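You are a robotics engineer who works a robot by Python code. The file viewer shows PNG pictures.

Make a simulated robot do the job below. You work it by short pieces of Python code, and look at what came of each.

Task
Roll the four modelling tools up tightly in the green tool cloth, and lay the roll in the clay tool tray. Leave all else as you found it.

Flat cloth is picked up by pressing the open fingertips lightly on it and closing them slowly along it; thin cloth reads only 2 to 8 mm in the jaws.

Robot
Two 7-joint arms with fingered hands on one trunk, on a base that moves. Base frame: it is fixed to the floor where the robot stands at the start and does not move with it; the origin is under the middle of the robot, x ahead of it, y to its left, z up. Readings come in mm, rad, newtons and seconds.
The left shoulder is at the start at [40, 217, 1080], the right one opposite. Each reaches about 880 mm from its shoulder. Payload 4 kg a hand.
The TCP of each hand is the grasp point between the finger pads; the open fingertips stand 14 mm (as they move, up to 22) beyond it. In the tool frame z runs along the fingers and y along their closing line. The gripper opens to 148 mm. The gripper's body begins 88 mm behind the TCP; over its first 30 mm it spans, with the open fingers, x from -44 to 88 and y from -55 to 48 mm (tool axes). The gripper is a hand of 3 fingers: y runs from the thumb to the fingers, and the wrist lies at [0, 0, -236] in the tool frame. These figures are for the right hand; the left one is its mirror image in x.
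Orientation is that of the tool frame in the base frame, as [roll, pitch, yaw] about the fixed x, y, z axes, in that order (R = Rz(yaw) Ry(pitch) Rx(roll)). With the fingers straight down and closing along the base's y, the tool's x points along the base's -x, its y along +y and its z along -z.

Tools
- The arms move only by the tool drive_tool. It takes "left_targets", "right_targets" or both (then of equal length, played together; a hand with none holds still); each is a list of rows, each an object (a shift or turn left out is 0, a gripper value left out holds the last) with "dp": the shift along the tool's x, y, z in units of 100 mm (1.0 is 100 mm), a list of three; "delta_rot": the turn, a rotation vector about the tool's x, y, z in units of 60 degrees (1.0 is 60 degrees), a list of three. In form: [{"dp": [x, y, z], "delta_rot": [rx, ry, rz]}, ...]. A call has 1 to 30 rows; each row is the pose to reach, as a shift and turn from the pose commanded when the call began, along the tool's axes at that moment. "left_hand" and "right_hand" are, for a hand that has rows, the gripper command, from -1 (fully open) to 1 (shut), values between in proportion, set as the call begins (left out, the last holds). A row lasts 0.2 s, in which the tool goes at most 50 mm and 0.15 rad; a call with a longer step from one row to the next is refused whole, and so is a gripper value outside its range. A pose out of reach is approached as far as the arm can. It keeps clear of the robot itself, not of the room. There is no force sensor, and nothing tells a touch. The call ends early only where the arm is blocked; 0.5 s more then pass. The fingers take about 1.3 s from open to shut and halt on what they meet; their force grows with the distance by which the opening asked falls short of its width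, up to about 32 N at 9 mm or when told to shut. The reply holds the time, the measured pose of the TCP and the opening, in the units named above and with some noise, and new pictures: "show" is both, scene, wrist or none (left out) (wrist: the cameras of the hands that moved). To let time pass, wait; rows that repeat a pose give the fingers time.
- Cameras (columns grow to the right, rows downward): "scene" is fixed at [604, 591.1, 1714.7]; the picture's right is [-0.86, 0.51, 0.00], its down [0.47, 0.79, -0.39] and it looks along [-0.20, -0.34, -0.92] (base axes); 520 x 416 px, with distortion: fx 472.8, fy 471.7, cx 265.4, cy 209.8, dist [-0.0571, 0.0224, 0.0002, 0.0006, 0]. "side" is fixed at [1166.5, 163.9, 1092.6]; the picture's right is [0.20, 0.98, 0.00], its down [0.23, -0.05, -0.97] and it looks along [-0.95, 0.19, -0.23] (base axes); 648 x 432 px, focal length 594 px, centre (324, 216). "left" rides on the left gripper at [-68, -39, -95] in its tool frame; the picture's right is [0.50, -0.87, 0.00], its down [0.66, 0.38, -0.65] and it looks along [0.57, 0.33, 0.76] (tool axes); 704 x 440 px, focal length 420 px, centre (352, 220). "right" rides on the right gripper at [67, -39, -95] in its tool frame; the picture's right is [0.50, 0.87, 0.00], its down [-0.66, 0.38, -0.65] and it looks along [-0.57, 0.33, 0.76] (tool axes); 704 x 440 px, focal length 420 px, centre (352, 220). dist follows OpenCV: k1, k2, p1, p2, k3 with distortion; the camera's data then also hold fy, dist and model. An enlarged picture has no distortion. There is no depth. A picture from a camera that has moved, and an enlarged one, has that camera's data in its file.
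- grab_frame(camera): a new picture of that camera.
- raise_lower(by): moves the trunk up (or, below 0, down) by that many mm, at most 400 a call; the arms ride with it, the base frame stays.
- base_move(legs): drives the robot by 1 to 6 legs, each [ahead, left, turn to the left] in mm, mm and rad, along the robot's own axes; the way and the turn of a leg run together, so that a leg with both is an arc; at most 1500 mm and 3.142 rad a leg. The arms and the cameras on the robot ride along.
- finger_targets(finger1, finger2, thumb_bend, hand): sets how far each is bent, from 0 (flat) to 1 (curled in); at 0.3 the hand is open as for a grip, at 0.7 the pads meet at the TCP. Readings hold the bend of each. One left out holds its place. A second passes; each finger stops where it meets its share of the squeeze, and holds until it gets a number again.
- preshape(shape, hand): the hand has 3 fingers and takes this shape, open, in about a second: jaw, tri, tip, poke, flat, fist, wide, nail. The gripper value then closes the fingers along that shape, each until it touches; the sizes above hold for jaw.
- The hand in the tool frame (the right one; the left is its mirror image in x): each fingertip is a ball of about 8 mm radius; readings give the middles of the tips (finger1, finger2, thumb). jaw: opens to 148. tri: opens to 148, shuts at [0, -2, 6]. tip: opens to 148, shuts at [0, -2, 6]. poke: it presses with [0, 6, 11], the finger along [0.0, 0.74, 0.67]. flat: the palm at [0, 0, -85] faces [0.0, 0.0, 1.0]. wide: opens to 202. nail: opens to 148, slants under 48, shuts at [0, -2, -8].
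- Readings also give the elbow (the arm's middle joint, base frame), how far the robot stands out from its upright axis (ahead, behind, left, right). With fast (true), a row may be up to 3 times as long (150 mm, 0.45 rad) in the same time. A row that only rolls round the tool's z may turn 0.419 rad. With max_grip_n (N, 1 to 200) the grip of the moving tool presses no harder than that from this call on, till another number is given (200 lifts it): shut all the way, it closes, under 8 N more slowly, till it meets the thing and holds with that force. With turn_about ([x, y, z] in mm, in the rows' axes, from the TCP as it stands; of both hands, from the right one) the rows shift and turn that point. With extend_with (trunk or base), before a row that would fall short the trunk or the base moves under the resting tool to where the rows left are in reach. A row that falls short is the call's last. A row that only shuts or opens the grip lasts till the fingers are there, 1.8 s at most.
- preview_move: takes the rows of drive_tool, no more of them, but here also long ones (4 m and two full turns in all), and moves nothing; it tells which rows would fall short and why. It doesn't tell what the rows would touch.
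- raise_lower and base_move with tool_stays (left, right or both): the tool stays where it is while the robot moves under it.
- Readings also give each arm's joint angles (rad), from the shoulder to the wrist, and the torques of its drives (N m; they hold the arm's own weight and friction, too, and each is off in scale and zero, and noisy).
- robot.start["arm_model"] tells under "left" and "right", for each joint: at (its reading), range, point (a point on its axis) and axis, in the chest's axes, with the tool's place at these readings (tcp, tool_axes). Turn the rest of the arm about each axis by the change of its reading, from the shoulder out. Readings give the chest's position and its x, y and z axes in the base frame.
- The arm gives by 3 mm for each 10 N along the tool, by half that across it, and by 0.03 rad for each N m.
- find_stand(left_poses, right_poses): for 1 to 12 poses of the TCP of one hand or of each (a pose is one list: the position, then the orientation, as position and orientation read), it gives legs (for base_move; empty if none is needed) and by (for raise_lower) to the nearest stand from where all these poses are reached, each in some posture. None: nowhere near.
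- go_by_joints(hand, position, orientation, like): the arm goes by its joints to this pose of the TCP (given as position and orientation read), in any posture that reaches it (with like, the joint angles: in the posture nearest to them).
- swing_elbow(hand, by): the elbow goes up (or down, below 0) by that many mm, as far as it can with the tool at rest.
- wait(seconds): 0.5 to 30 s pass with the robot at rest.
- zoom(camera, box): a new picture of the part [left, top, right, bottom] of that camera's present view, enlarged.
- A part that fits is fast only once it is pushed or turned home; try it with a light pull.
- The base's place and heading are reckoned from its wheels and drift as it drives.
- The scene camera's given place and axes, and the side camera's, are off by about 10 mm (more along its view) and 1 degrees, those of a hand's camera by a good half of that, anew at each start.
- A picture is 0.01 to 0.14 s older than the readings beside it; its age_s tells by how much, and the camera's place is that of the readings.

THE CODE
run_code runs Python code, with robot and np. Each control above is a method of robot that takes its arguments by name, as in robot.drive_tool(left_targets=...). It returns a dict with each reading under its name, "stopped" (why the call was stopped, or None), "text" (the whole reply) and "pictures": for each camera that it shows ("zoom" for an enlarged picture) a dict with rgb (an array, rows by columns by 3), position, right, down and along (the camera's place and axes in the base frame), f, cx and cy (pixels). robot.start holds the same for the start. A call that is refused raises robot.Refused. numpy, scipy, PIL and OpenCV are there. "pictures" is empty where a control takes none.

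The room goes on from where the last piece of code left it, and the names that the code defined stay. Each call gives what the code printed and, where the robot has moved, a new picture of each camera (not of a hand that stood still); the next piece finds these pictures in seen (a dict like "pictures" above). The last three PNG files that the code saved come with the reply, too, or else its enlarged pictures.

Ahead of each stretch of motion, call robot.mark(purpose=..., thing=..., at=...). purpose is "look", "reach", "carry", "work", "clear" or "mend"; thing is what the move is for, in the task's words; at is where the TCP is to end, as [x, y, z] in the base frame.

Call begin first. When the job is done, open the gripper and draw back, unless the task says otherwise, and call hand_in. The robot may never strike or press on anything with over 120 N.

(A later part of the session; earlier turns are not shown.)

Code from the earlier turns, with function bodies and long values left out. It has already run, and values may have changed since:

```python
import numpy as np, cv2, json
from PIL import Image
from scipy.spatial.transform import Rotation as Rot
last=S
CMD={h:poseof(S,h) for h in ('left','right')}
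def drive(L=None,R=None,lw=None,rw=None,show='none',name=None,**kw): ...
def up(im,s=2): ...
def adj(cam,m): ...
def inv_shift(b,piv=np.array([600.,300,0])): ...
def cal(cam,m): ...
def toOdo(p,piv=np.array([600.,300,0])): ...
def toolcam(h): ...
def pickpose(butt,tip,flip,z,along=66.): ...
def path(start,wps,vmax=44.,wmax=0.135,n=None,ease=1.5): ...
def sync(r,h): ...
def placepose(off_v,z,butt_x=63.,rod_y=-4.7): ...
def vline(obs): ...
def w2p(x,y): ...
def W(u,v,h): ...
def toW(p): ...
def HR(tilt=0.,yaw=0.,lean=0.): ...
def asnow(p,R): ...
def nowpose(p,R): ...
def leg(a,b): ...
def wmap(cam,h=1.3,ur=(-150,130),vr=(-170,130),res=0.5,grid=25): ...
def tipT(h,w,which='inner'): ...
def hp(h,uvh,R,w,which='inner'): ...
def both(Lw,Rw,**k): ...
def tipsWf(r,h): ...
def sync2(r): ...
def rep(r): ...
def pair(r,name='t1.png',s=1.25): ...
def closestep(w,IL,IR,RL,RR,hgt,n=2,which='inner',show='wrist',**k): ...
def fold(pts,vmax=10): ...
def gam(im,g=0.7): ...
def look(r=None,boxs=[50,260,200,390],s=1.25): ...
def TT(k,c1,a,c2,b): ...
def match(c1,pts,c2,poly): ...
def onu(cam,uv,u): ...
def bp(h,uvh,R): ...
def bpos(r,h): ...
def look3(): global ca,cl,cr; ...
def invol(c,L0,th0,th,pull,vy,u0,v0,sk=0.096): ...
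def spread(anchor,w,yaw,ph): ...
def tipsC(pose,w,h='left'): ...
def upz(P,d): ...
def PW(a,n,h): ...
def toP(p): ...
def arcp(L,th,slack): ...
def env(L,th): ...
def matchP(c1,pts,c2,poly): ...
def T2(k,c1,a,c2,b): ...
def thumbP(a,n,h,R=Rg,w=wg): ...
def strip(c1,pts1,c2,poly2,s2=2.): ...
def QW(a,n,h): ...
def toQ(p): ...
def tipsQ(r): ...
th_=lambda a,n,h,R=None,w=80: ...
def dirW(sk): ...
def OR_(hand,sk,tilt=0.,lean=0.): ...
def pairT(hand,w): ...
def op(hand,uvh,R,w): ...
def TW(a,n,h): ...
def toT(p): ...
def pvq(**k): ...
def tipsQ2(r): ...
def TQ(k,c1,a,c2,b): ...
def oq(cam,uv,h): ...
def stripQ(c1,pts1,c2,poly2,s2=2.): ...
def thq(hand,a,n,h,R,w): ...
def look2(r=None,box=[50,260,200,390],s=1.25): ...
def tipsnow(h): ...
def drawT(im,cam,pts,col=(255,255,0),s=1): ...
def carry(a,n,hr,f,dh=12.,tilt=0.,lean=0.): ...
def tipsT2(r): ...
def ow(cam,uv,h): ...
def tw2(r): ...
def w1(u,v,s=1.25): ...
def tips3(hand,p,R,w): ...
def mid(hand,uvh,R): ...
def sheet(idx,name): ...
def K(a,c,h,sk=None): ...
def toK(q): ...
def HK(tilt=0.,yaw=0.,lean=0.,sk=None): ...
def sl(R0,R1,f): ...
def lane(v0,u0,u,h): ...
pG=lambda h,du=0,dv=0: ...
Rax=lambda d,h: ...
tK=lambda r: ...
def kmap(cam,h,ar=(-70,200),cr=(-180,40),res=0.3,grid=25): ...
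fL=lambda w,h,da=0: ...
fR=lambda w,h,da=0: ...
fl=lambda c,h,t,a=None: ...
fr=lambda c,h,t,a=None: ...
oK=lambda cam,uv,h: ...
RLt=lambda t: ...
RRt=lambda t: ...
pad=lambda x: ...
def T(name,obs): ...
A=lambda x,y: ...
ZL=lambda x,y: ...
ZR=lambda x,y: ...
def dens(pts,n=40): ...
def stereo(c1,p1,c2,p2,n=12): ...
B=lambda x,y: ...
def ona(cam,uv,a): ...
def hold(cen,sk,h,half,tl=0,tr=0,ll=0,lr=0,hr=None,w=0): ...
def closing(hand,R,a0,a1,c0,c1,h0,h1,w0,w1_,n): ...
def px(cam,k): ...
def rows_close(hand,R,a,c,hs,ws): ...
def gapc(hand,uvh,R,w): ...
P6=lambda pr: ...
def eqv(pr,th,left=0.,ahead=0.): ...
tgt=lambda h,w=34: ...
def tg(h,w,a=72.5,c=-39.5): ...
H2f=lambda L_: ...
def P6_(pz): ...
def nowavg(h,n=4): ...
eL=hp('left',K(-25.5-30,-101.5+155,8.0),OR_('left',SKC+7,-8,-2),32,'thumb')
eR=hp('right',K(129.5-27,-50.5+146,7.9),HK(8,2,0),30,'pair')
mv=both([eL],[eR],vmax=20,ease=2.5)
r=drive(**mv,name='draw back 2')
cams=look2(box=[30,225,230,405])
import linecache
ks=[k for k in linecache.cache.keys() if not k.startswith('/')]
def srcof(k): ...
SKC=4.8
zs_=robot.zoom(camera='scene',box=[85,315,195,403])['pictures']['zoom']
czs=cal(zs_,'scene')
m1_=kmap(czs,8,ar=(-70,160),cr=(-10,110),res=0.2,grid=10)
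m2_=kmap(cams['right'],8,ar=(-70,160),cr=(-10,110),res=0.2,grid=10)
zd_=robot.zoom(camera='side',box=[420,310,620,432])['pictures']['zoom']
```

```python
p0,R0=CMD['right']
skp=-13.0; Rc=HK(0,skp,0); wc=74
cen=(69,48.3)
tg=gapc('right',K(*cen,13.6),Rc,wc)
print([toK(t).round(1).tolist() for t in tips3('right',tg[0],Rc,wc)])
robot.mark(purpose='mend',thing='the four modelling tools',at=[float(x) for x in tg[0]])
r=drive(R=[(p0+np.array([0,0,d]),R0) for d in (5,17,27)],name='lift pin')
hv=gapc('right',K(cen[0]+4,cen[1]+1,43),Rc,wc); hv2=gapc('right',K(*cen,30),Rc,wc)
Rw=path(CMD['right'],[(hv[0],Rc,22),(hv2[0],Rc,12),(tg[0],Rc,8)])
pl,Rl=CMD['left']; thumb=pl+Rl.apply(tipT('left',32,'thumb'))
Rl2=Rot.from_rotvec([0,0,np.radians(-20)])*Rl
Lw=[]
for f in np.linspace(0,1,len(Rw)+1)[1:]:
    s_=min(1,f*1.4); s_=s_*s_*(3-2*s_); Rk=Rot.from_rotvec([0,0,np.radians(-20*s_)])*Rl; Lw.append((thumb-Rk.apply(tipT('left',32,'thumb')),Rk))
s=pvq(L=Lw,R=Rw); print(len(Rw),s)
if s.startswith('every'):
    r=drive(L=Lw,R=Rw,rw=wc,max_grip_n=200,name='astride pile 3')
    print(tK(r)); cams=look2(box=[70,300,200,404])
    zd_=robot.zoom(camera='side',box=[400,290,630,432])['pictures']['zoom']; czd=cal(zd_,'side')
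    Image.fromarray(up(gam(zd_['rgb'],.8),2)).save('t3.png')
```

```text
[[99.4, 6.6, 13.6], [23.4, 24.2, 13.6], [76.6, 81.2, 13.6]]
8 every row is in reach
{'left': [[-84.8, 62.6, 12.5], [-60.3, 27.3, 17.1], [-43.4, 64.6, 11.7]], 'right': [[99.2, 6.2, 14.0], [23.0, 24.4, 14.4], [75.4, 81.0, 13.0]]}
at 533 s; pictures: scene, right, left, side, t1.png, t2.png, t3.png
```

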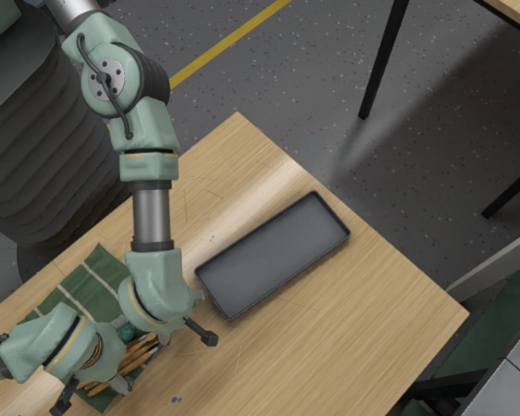

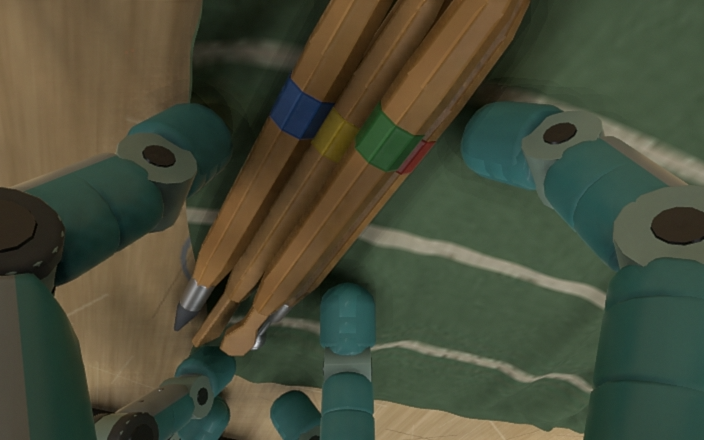

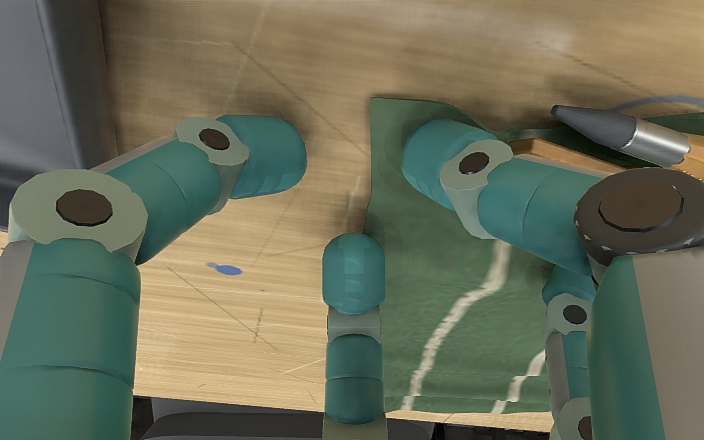

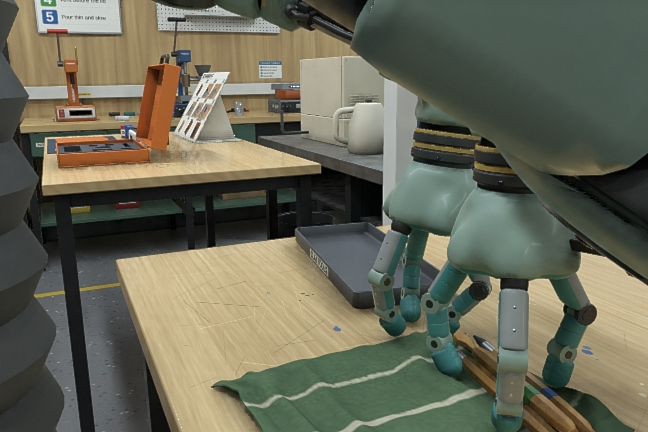

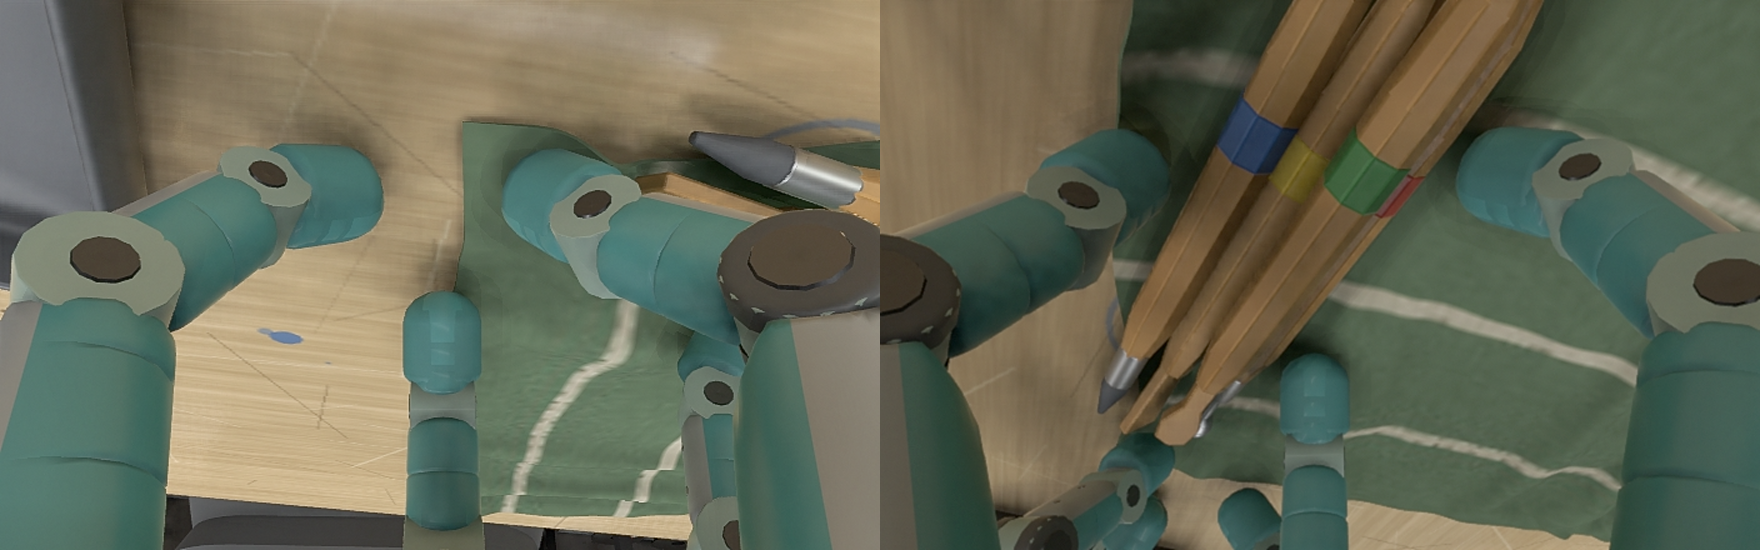

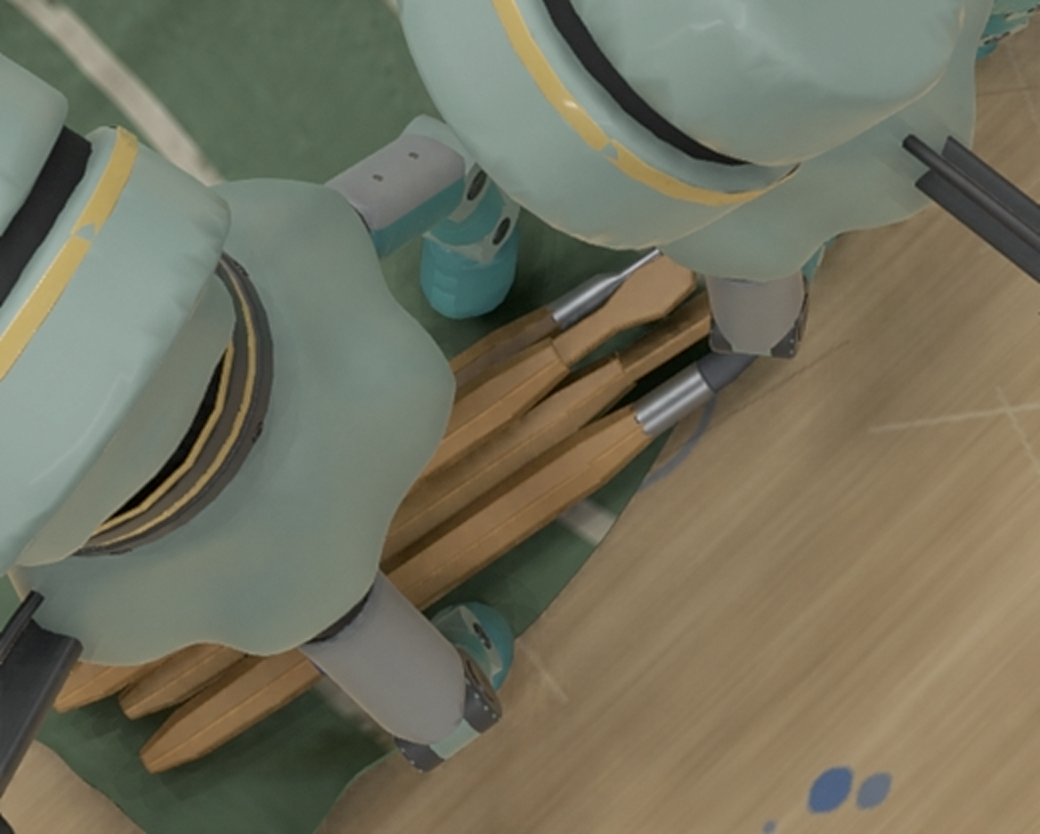

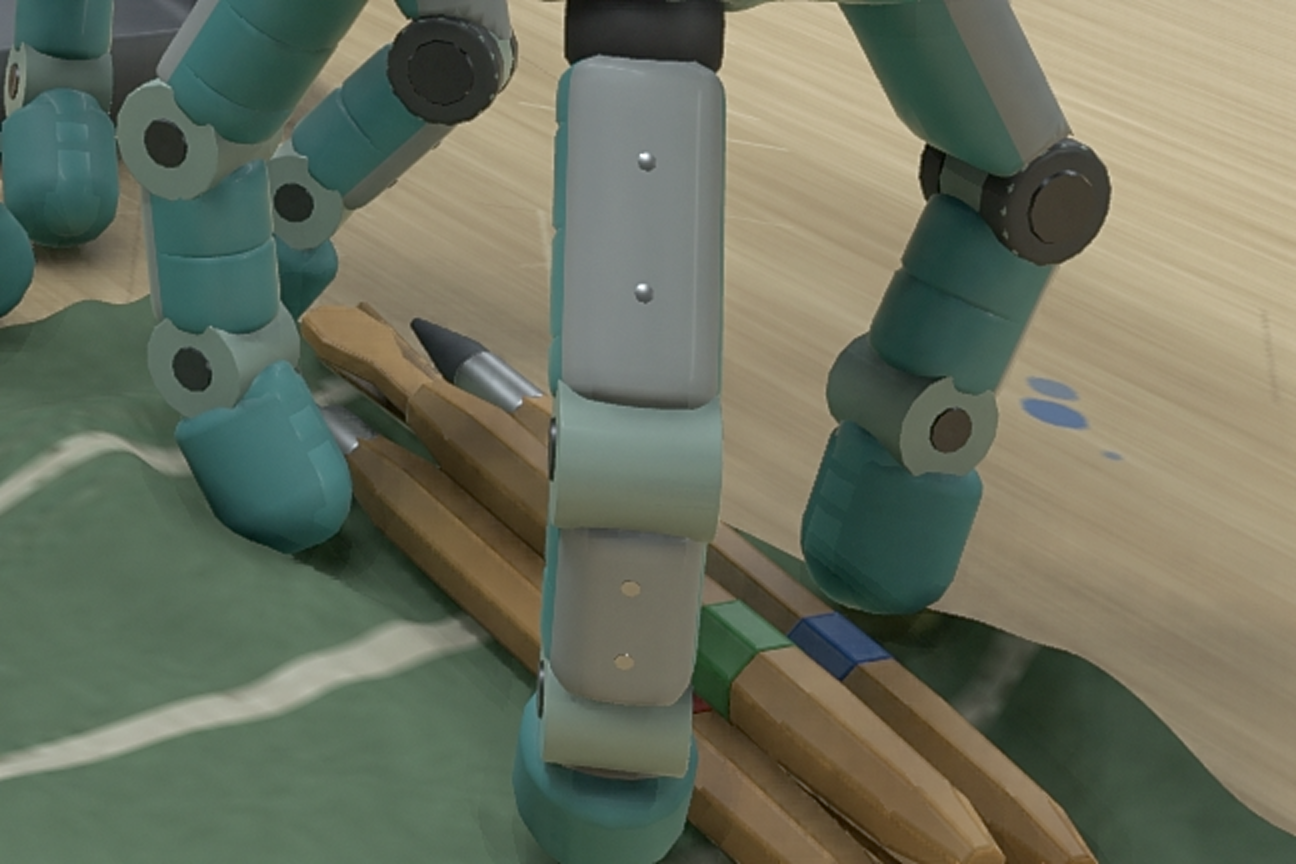

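```python
wc=60
nrm=np.array([np.sin(np.radians(-skp)),np.cos(np.radians(-skp))])
def cage(d,yaw=skp,h=13.0,da=0): 
    q=np.array(cen)-nrm*d; return gapc('right',K(q[0]+da,q[1],h),HK(0,yaw,0),wc)
Rw=[cage(0.3,h=13.2),cage(0.8),cage(2)]
Rw+=path(Rw[-1],[cage(24)],vmax=6)
robot.mark(purpose='mend',thing='the four modelling tools, slid to their place on the cloth',at=[float(x) for x in gapc('right',K(57,-9,13),HK(0),wc)[0]])
r=drive(R=Rw,rw=wc,max_grip_n=200,name='slide pile 3a')
print(tK(r),r['right_grip_width']); cams=look2(box=[70,300,200,404])
zd_=robot.zoom(camera='side',box=[380,290,610,432])['pictures']['zoom']; czd=cal(zd_,'side')
Image.fromarray(up(gam(zd_['rgb'],.8),2)).save('t3.png')
```

```text
{'left': [[-85.6, 63.2, 12.4], [-61.2, 27.9, 16.9], [-43.7, 65.7, 11.8]], 'right': [[93.9, -12.6, 22.9], [16.4, 3.8, 21.9], [68.2, 52.6, 24.3]]} 65.4
at 536 s; pictures: scene, right, side, t1.png, t2.png, t3.png
```

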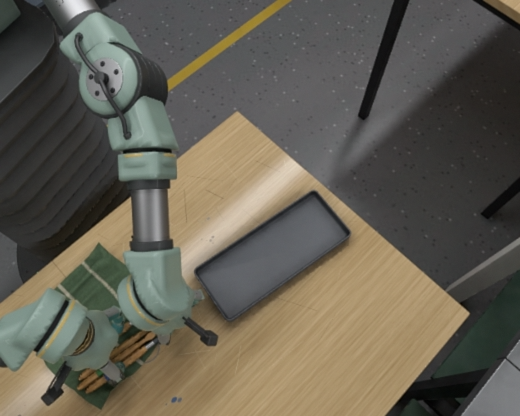

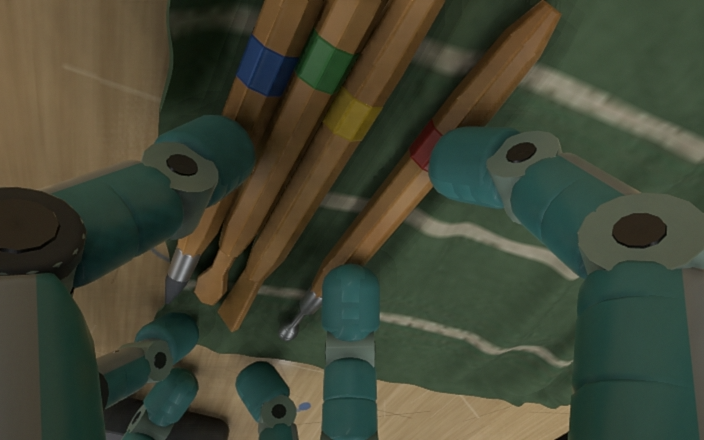

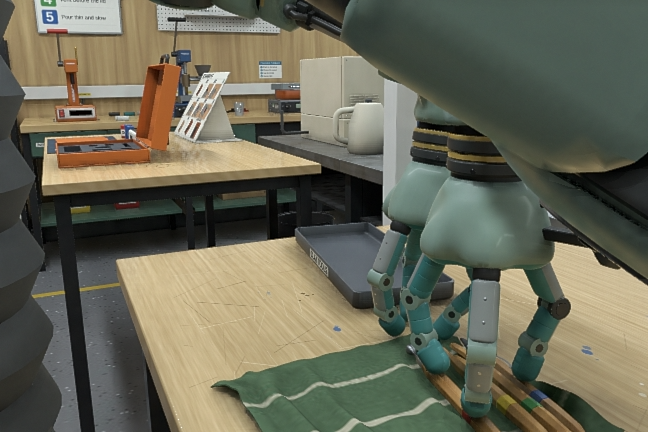

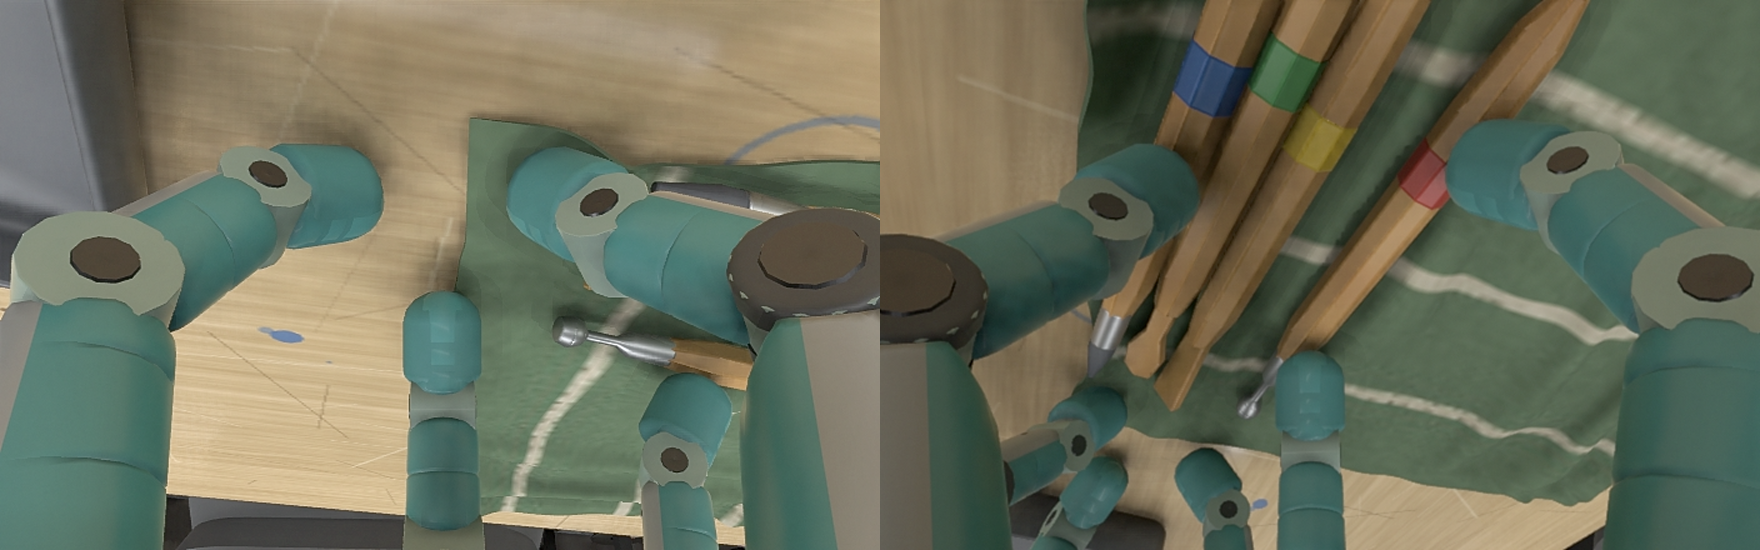

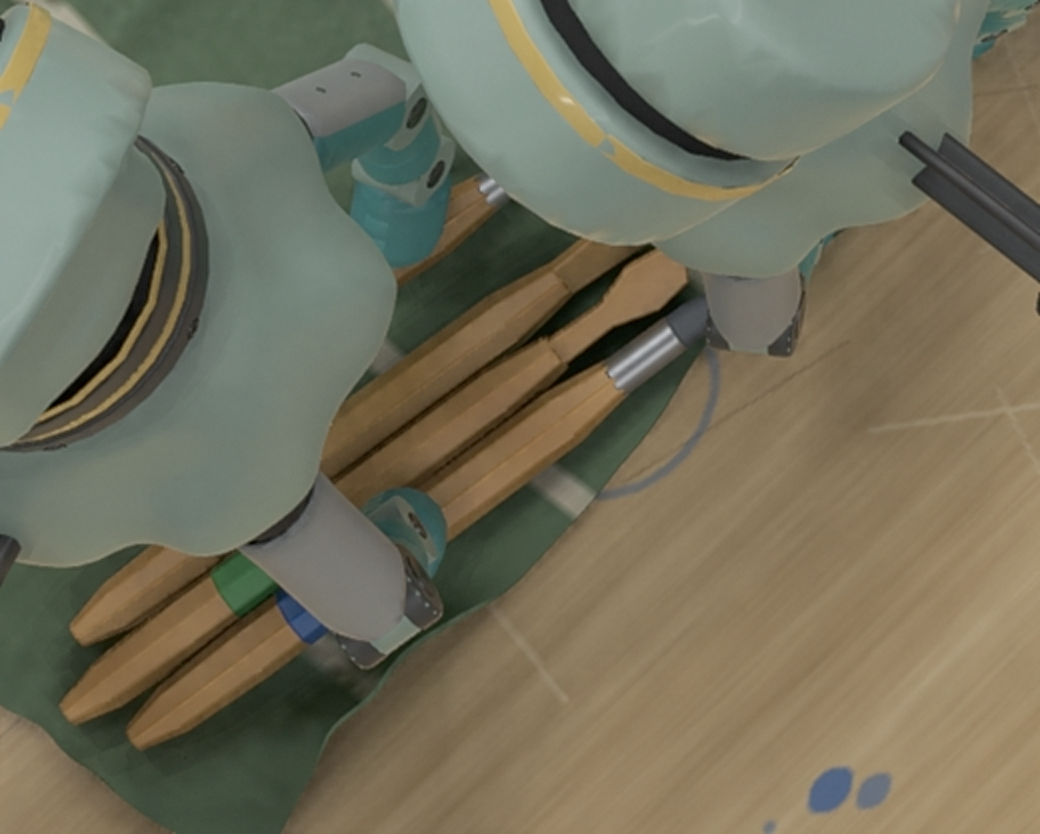

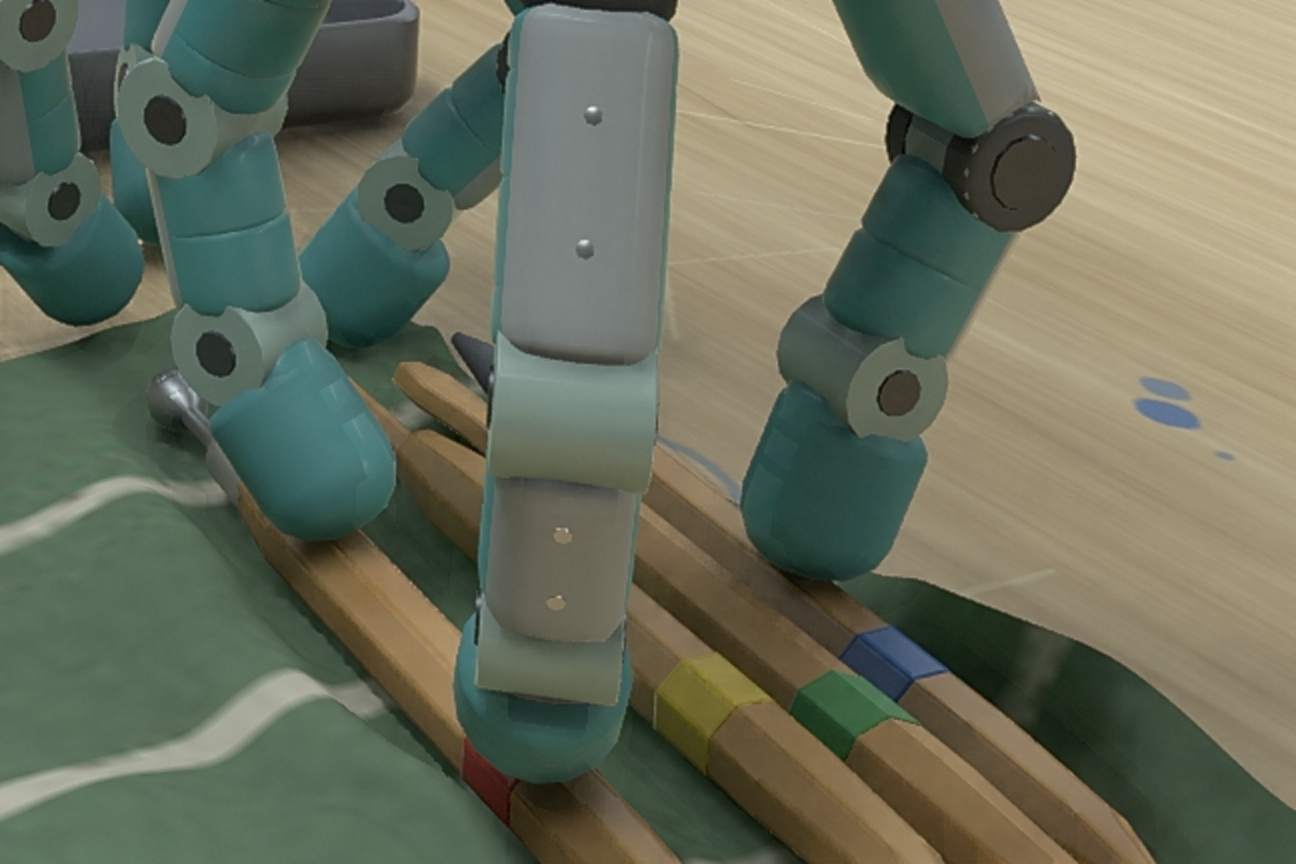

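```python
p0,R0=CMD['right']
robot.mark(purpose='mend',thing='the four modelling tools',at=[float(x) for x in hp('right',K(78,72,34),HK(8,-10,0),34,'pair')[0]])
r=drive(R=[(p0+np.array([0,0,d]),R0) for d in (5,12,20)],name='lift off rods')
print(tK(r),r['right_grip_width'])
Rf=HK(6,-10,0)
Rw=path(CMD['right'],[hp('right',K(70,30,38),HK(2,-12,0),34,'pair'),hp('right',K(84,68,35),Rf,34,'pair')],vmax=24)
r=drive(R=Rw,rw=34,max_grip_n=200,name='behind row')
print(tK(r),r['right_grip_width']); cams=look2(box=[60,290,200,404])
zd_=robot.zoom(camera='side',box=[380,290,610,432])['pictures']['zoom']; czd=cal(zd_,'side')
Image.fromarray(up(gam(zd_['rgb'],.8),2)).save('t2.png')
m1_=kmap(cams['scene'],8,ar=(-70,160),cr=(-30,100),res=0.2,grid=10)
m2_=kmap(cams['right'],8,ar=(-70,160),cr=(-30,100),res=0.2,grid=10)
Image.fromarray(np.vstack([m1_,m2_])).save('t3.png')
```

```text
{'left': [[-85.4, 64.2, 8.6], [-61.0, 28.9, 13.2], [-43.2, 67.0, 8.5]], 'right': [[90.5, -10.0, 32.6], [25.0, 4.9, 32.5], [70.3, 53.6, 33.4]]} 60.4
{'left': [[-85.5, 64.2, 9.1], [-61.0, 28.9, 13.7], [-42.9, 66.4, 8.1]], 'right': [[102.9, 63.4, 35.3], [60.8, 69.7, 36.3], [87.9, 103.3, 40.3]]} 33.3
at 539 s; pictures: scene, right, side, t1.png, t2.png, t3.png
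```

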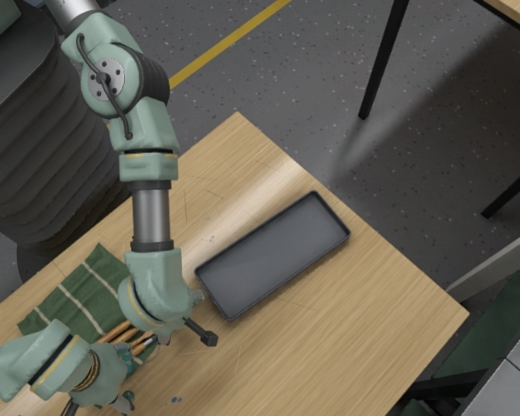

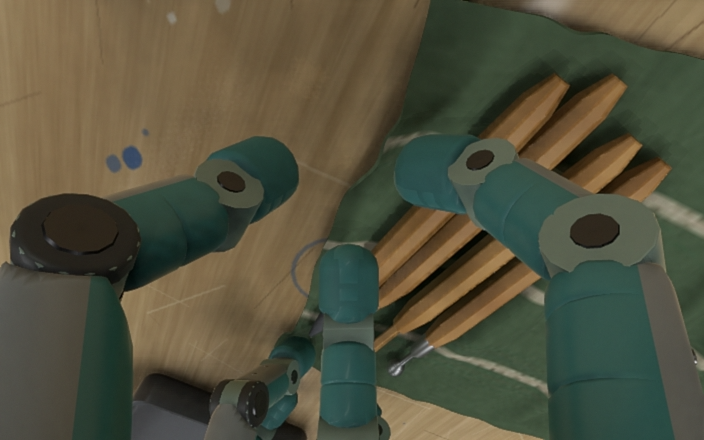

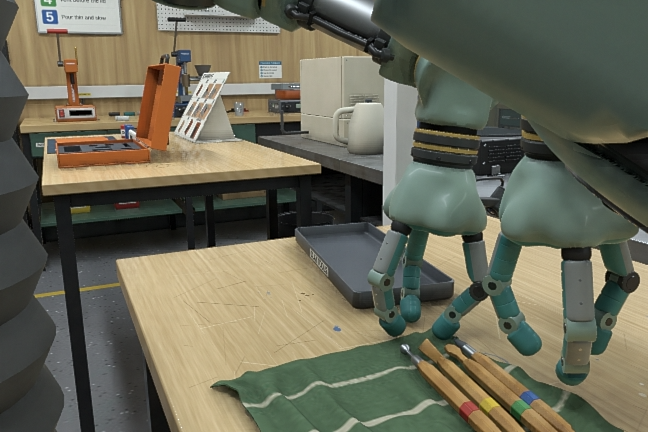

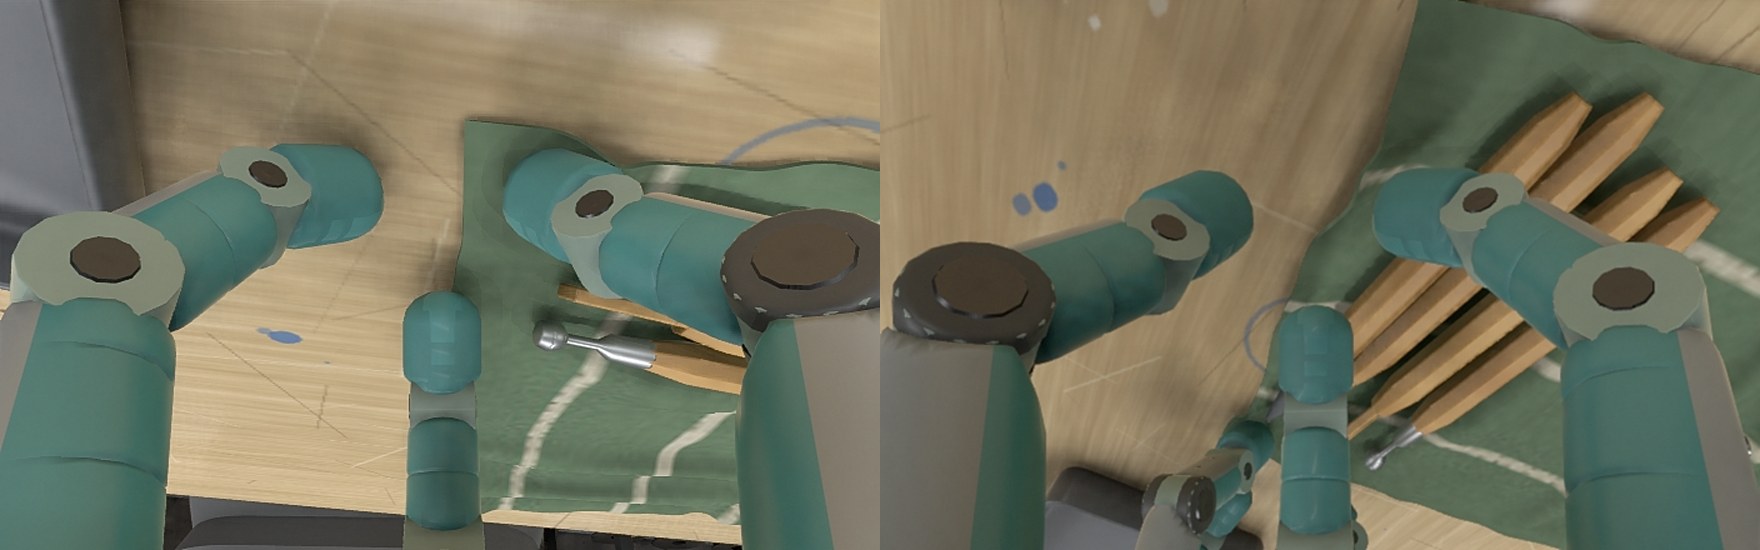

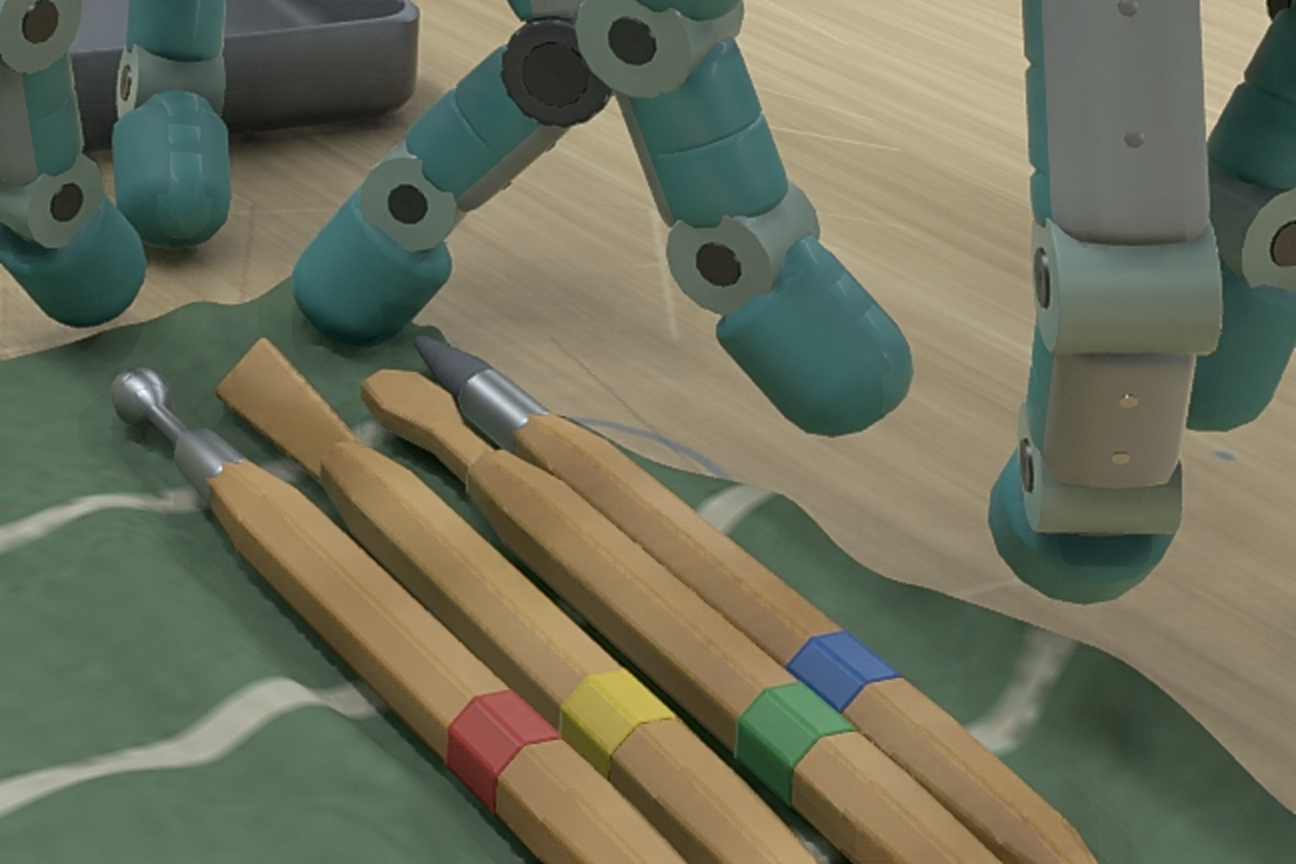

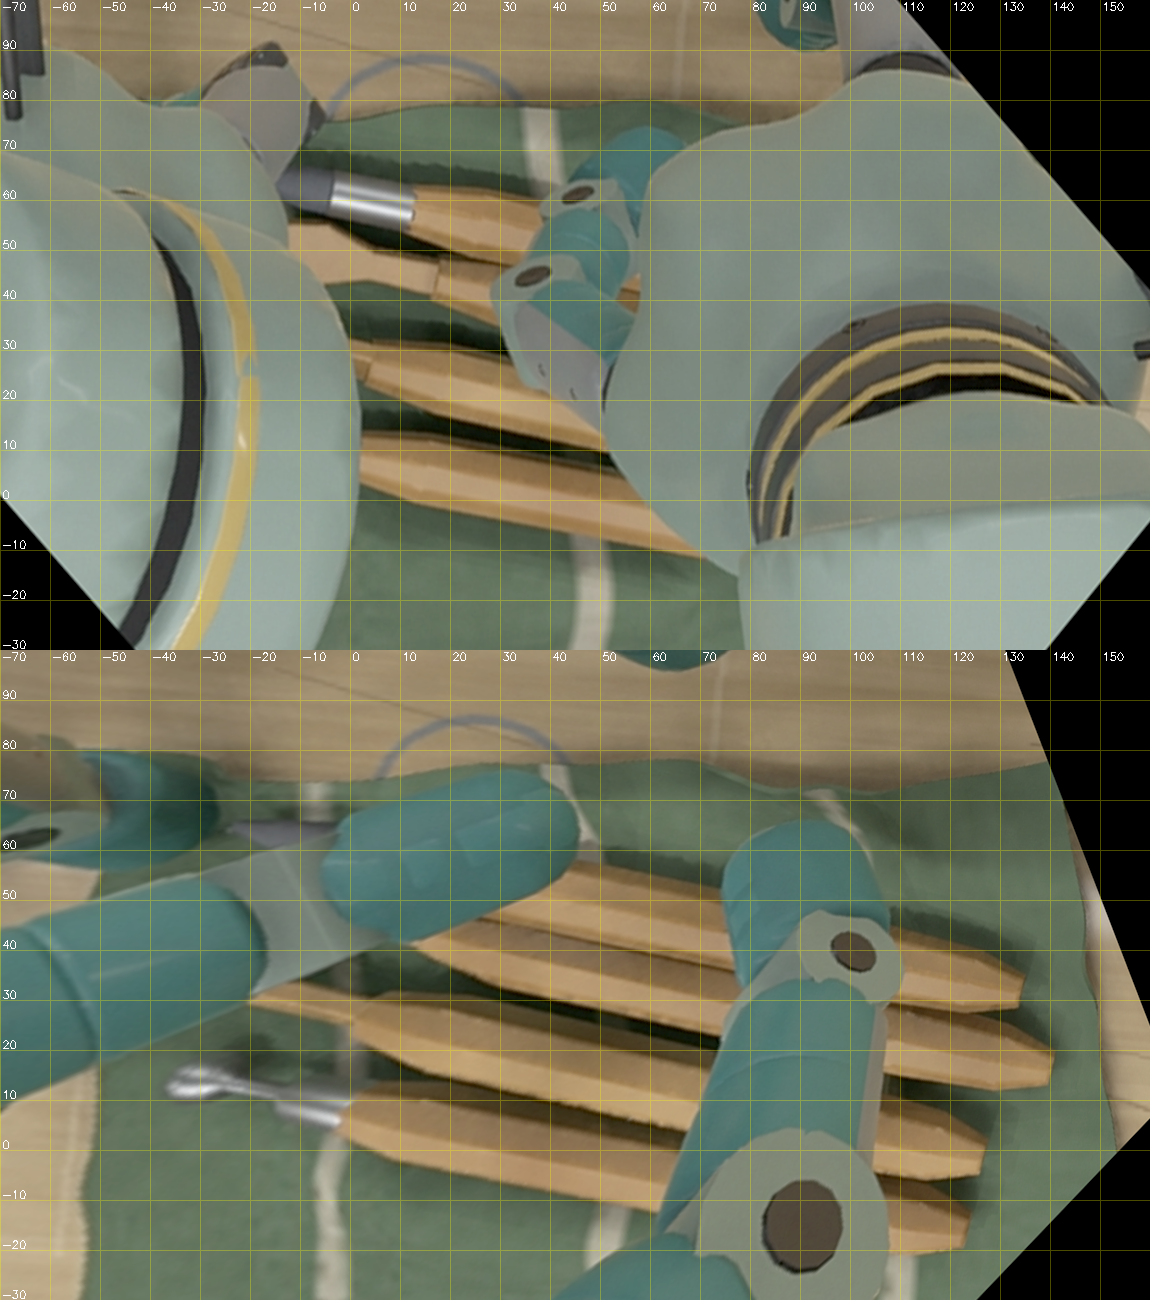

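```python
wf=50
F=lambda a,c,h,yaw: hp('right',K(a,c,h),HK(6,yaw,0),wf,'pair')
Rw=path(CMD['right'],[F(68,65,24,-12)+(12,),F(66.5,64.5,10.9,-12)+(6,)])
Rw+=path(Rw[-1],[F(64,46,10.9,0)],vmax=5,wmax=0.05)
print(len(Rw),pvq(R=Rw))
robot.mark(purpose='mend',thing='the four modelling tools, pushed square',at=[float(x) for x in Rw[-1][0]])
r=drive(R=Rw,rw=wf,max_grip_n=200,name='fence 1')
print(tK(r),r['right_grip_width']); cams=look2(box=[60,290,200,404])
zd_=robot.zoom(camera='side',box=[380,290,610,432])['pictures']['zoom']; czd=cal(zd_,'side')
Image.fromarray(up(gam(zd_['rgb'],.8),2)).save('t2.png')
m1_=kmap(cams['scene'],8,ar=(-70,160),cr=(-40,90),res=0.2,grid=10)
m2_=kmap(cams['right'],8,ar=(-70,160),cr=(-40,90),res=0.2,grid=10)
Image.fromarray(np.vstack([m1_,m2_])).save('t3.png')
```

```text
12 every row is in reach
{'left': [[-85.5, 64.2, 9.0], [-61.0, 28.9, 13.6], [-42.9, 66.4, 8.0]], 'right': [[92.2, 45.6, 10.6], [35.6, 45.8, 10.8], [63.1, 94.7, 16.3]]} 49.0
at 542 s; pictures: scene, right, side, t1.png, t2.png, t3.png
```

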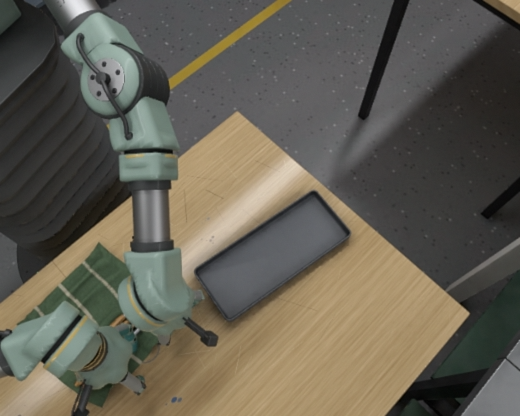

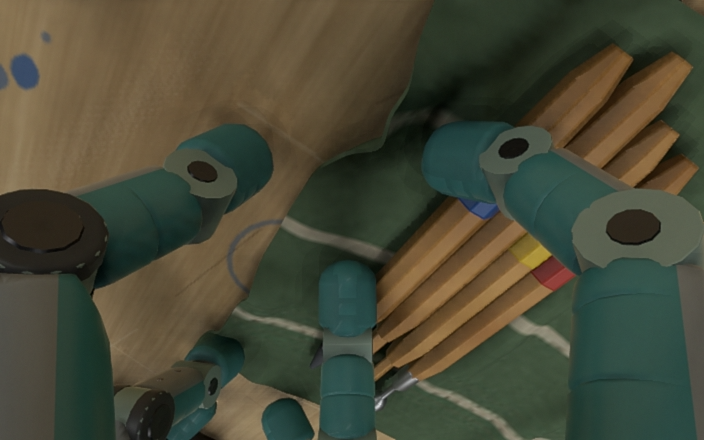

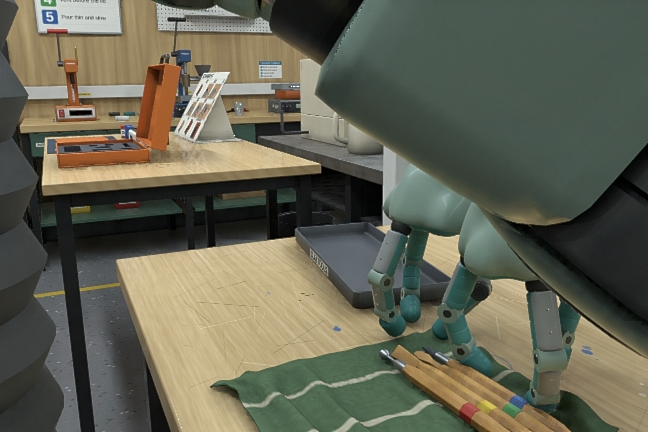

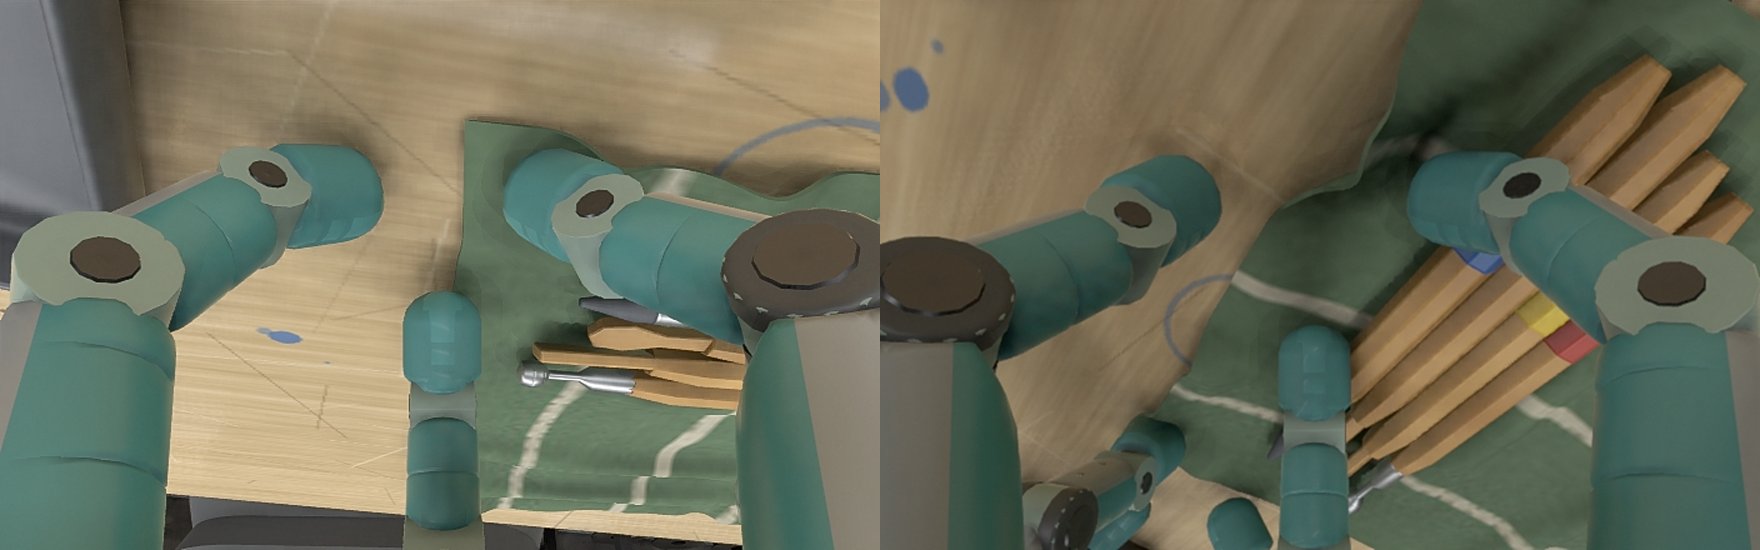

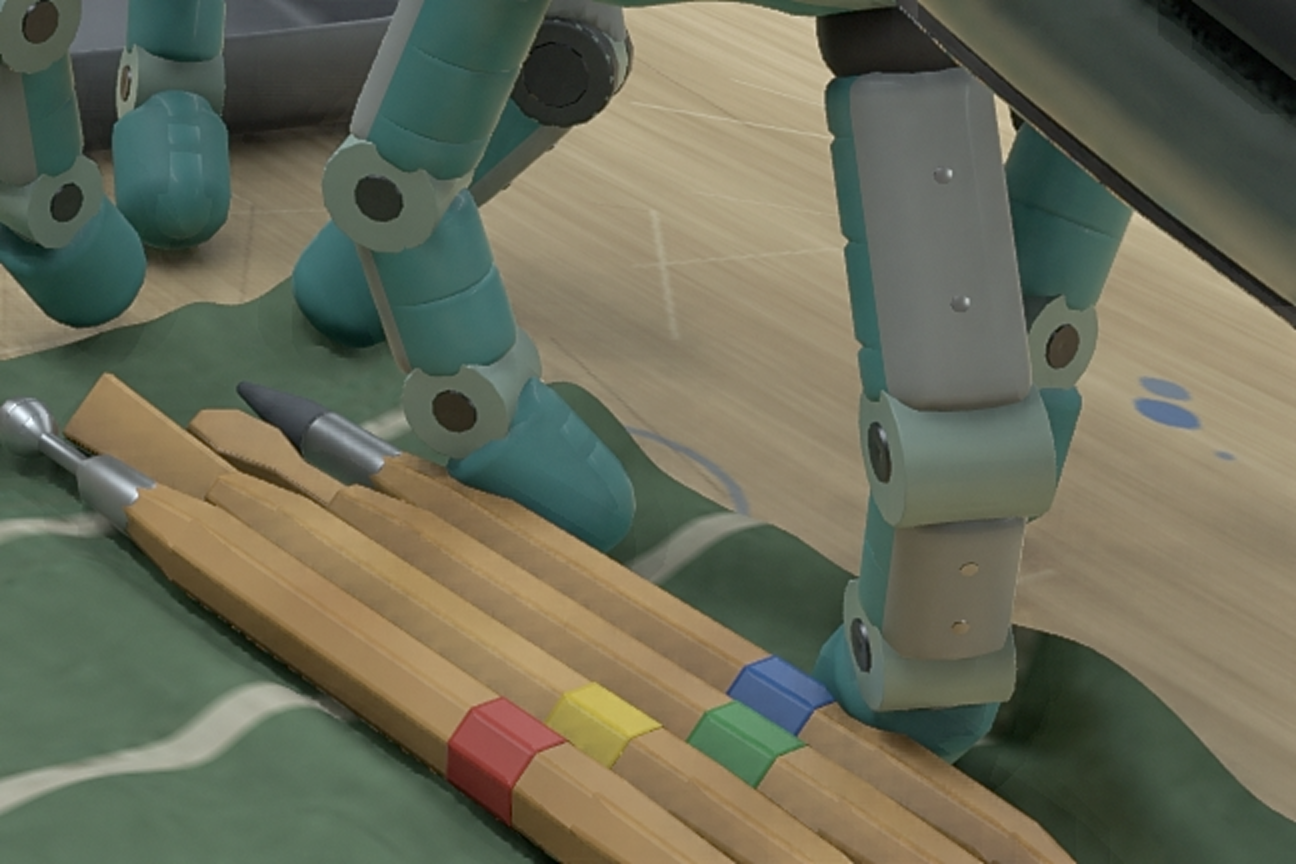

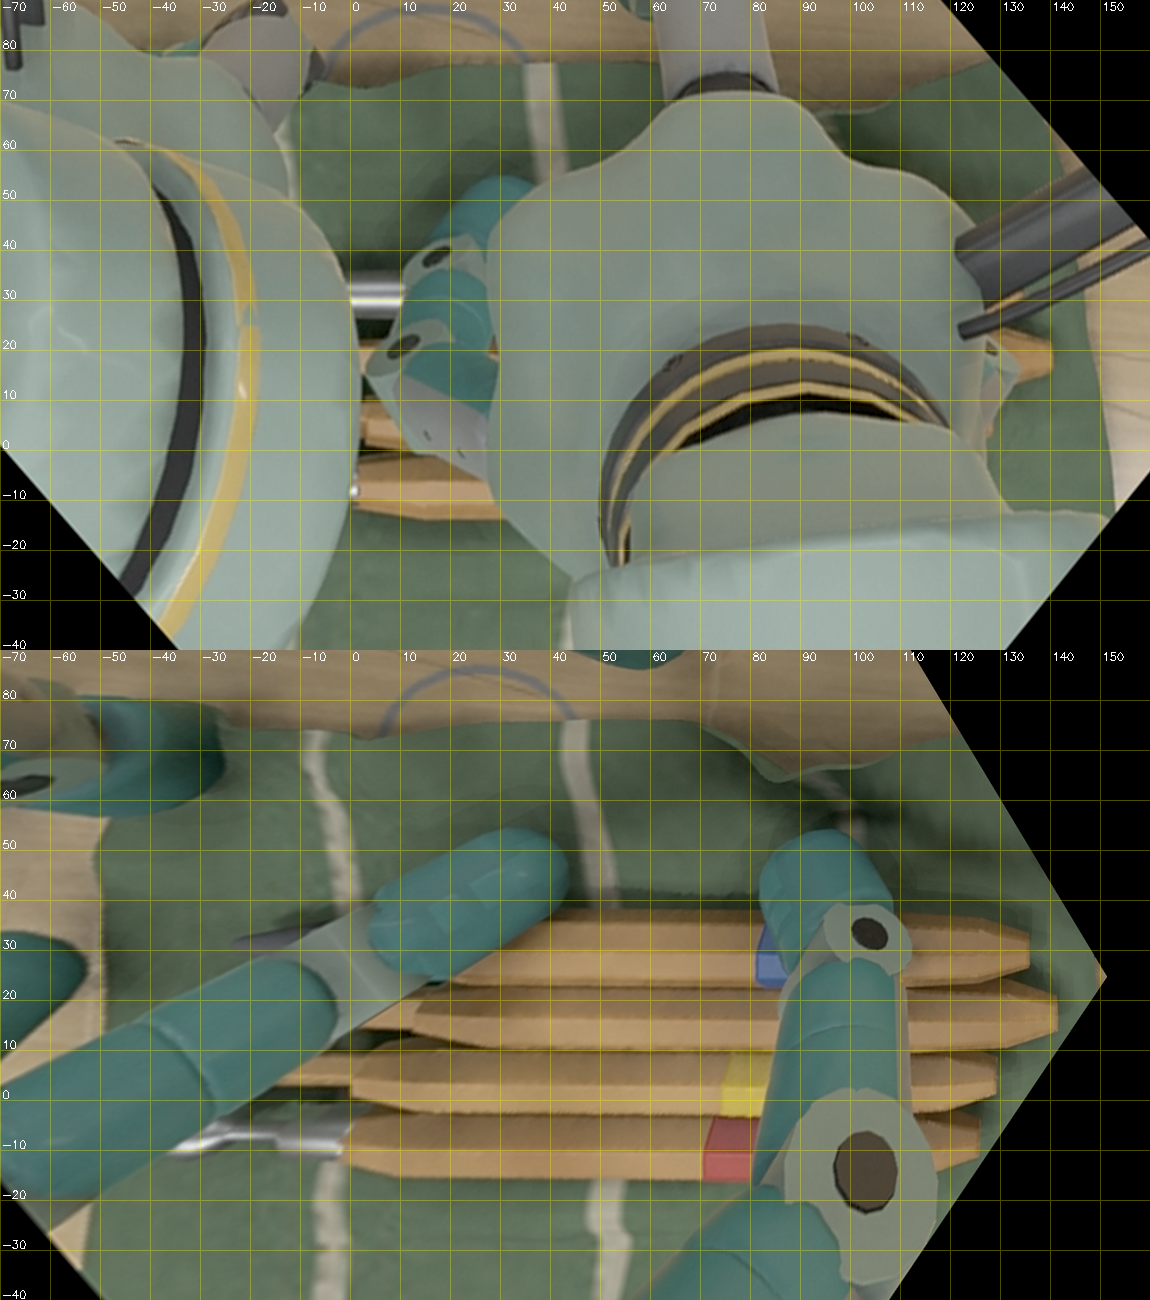

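```python
Rw=path(CMD['right'],[F(64,27,10.9,0)],vmax=5.5)
r=drive(R=Rw,name='fence 2')
print(tK(r),r['right_grip_width']); cams=look2(box=[60,290,200,404])
zd_=robot.zoom(camera='side',box=[350,290,580,432])['pictures']['zoom']; czd=cal(zd_,'side')
Image.fromarray(up(gam(zd_['rgb'],.8),2)).save('t2.png')
m1_=kmap(cams['left'],8,ar=(-70,160),cr=(-50,90),res=0.2,grid=10)
m2_=kmap(cams['right'],8,ar=(-70,160),cr=(-50,90),res=0.2,grid=10)
Image.fromarray(np.vstack([m1_,m2_])).save('t3.png')
```

```text
{'left': [[-85.6, 63.3, 11.7], [-61.1, 28.0, 16.3], [-42.9, 65.5, 10.7]], 'right': [[91.4, 26.6, 12.3], [34.8, 26.9, 12.3], [62.3, 75.8, 18.0]]} 49.0
at 544 s; pictures: scene, right, side, t1.png, t2.png, t3.png
```

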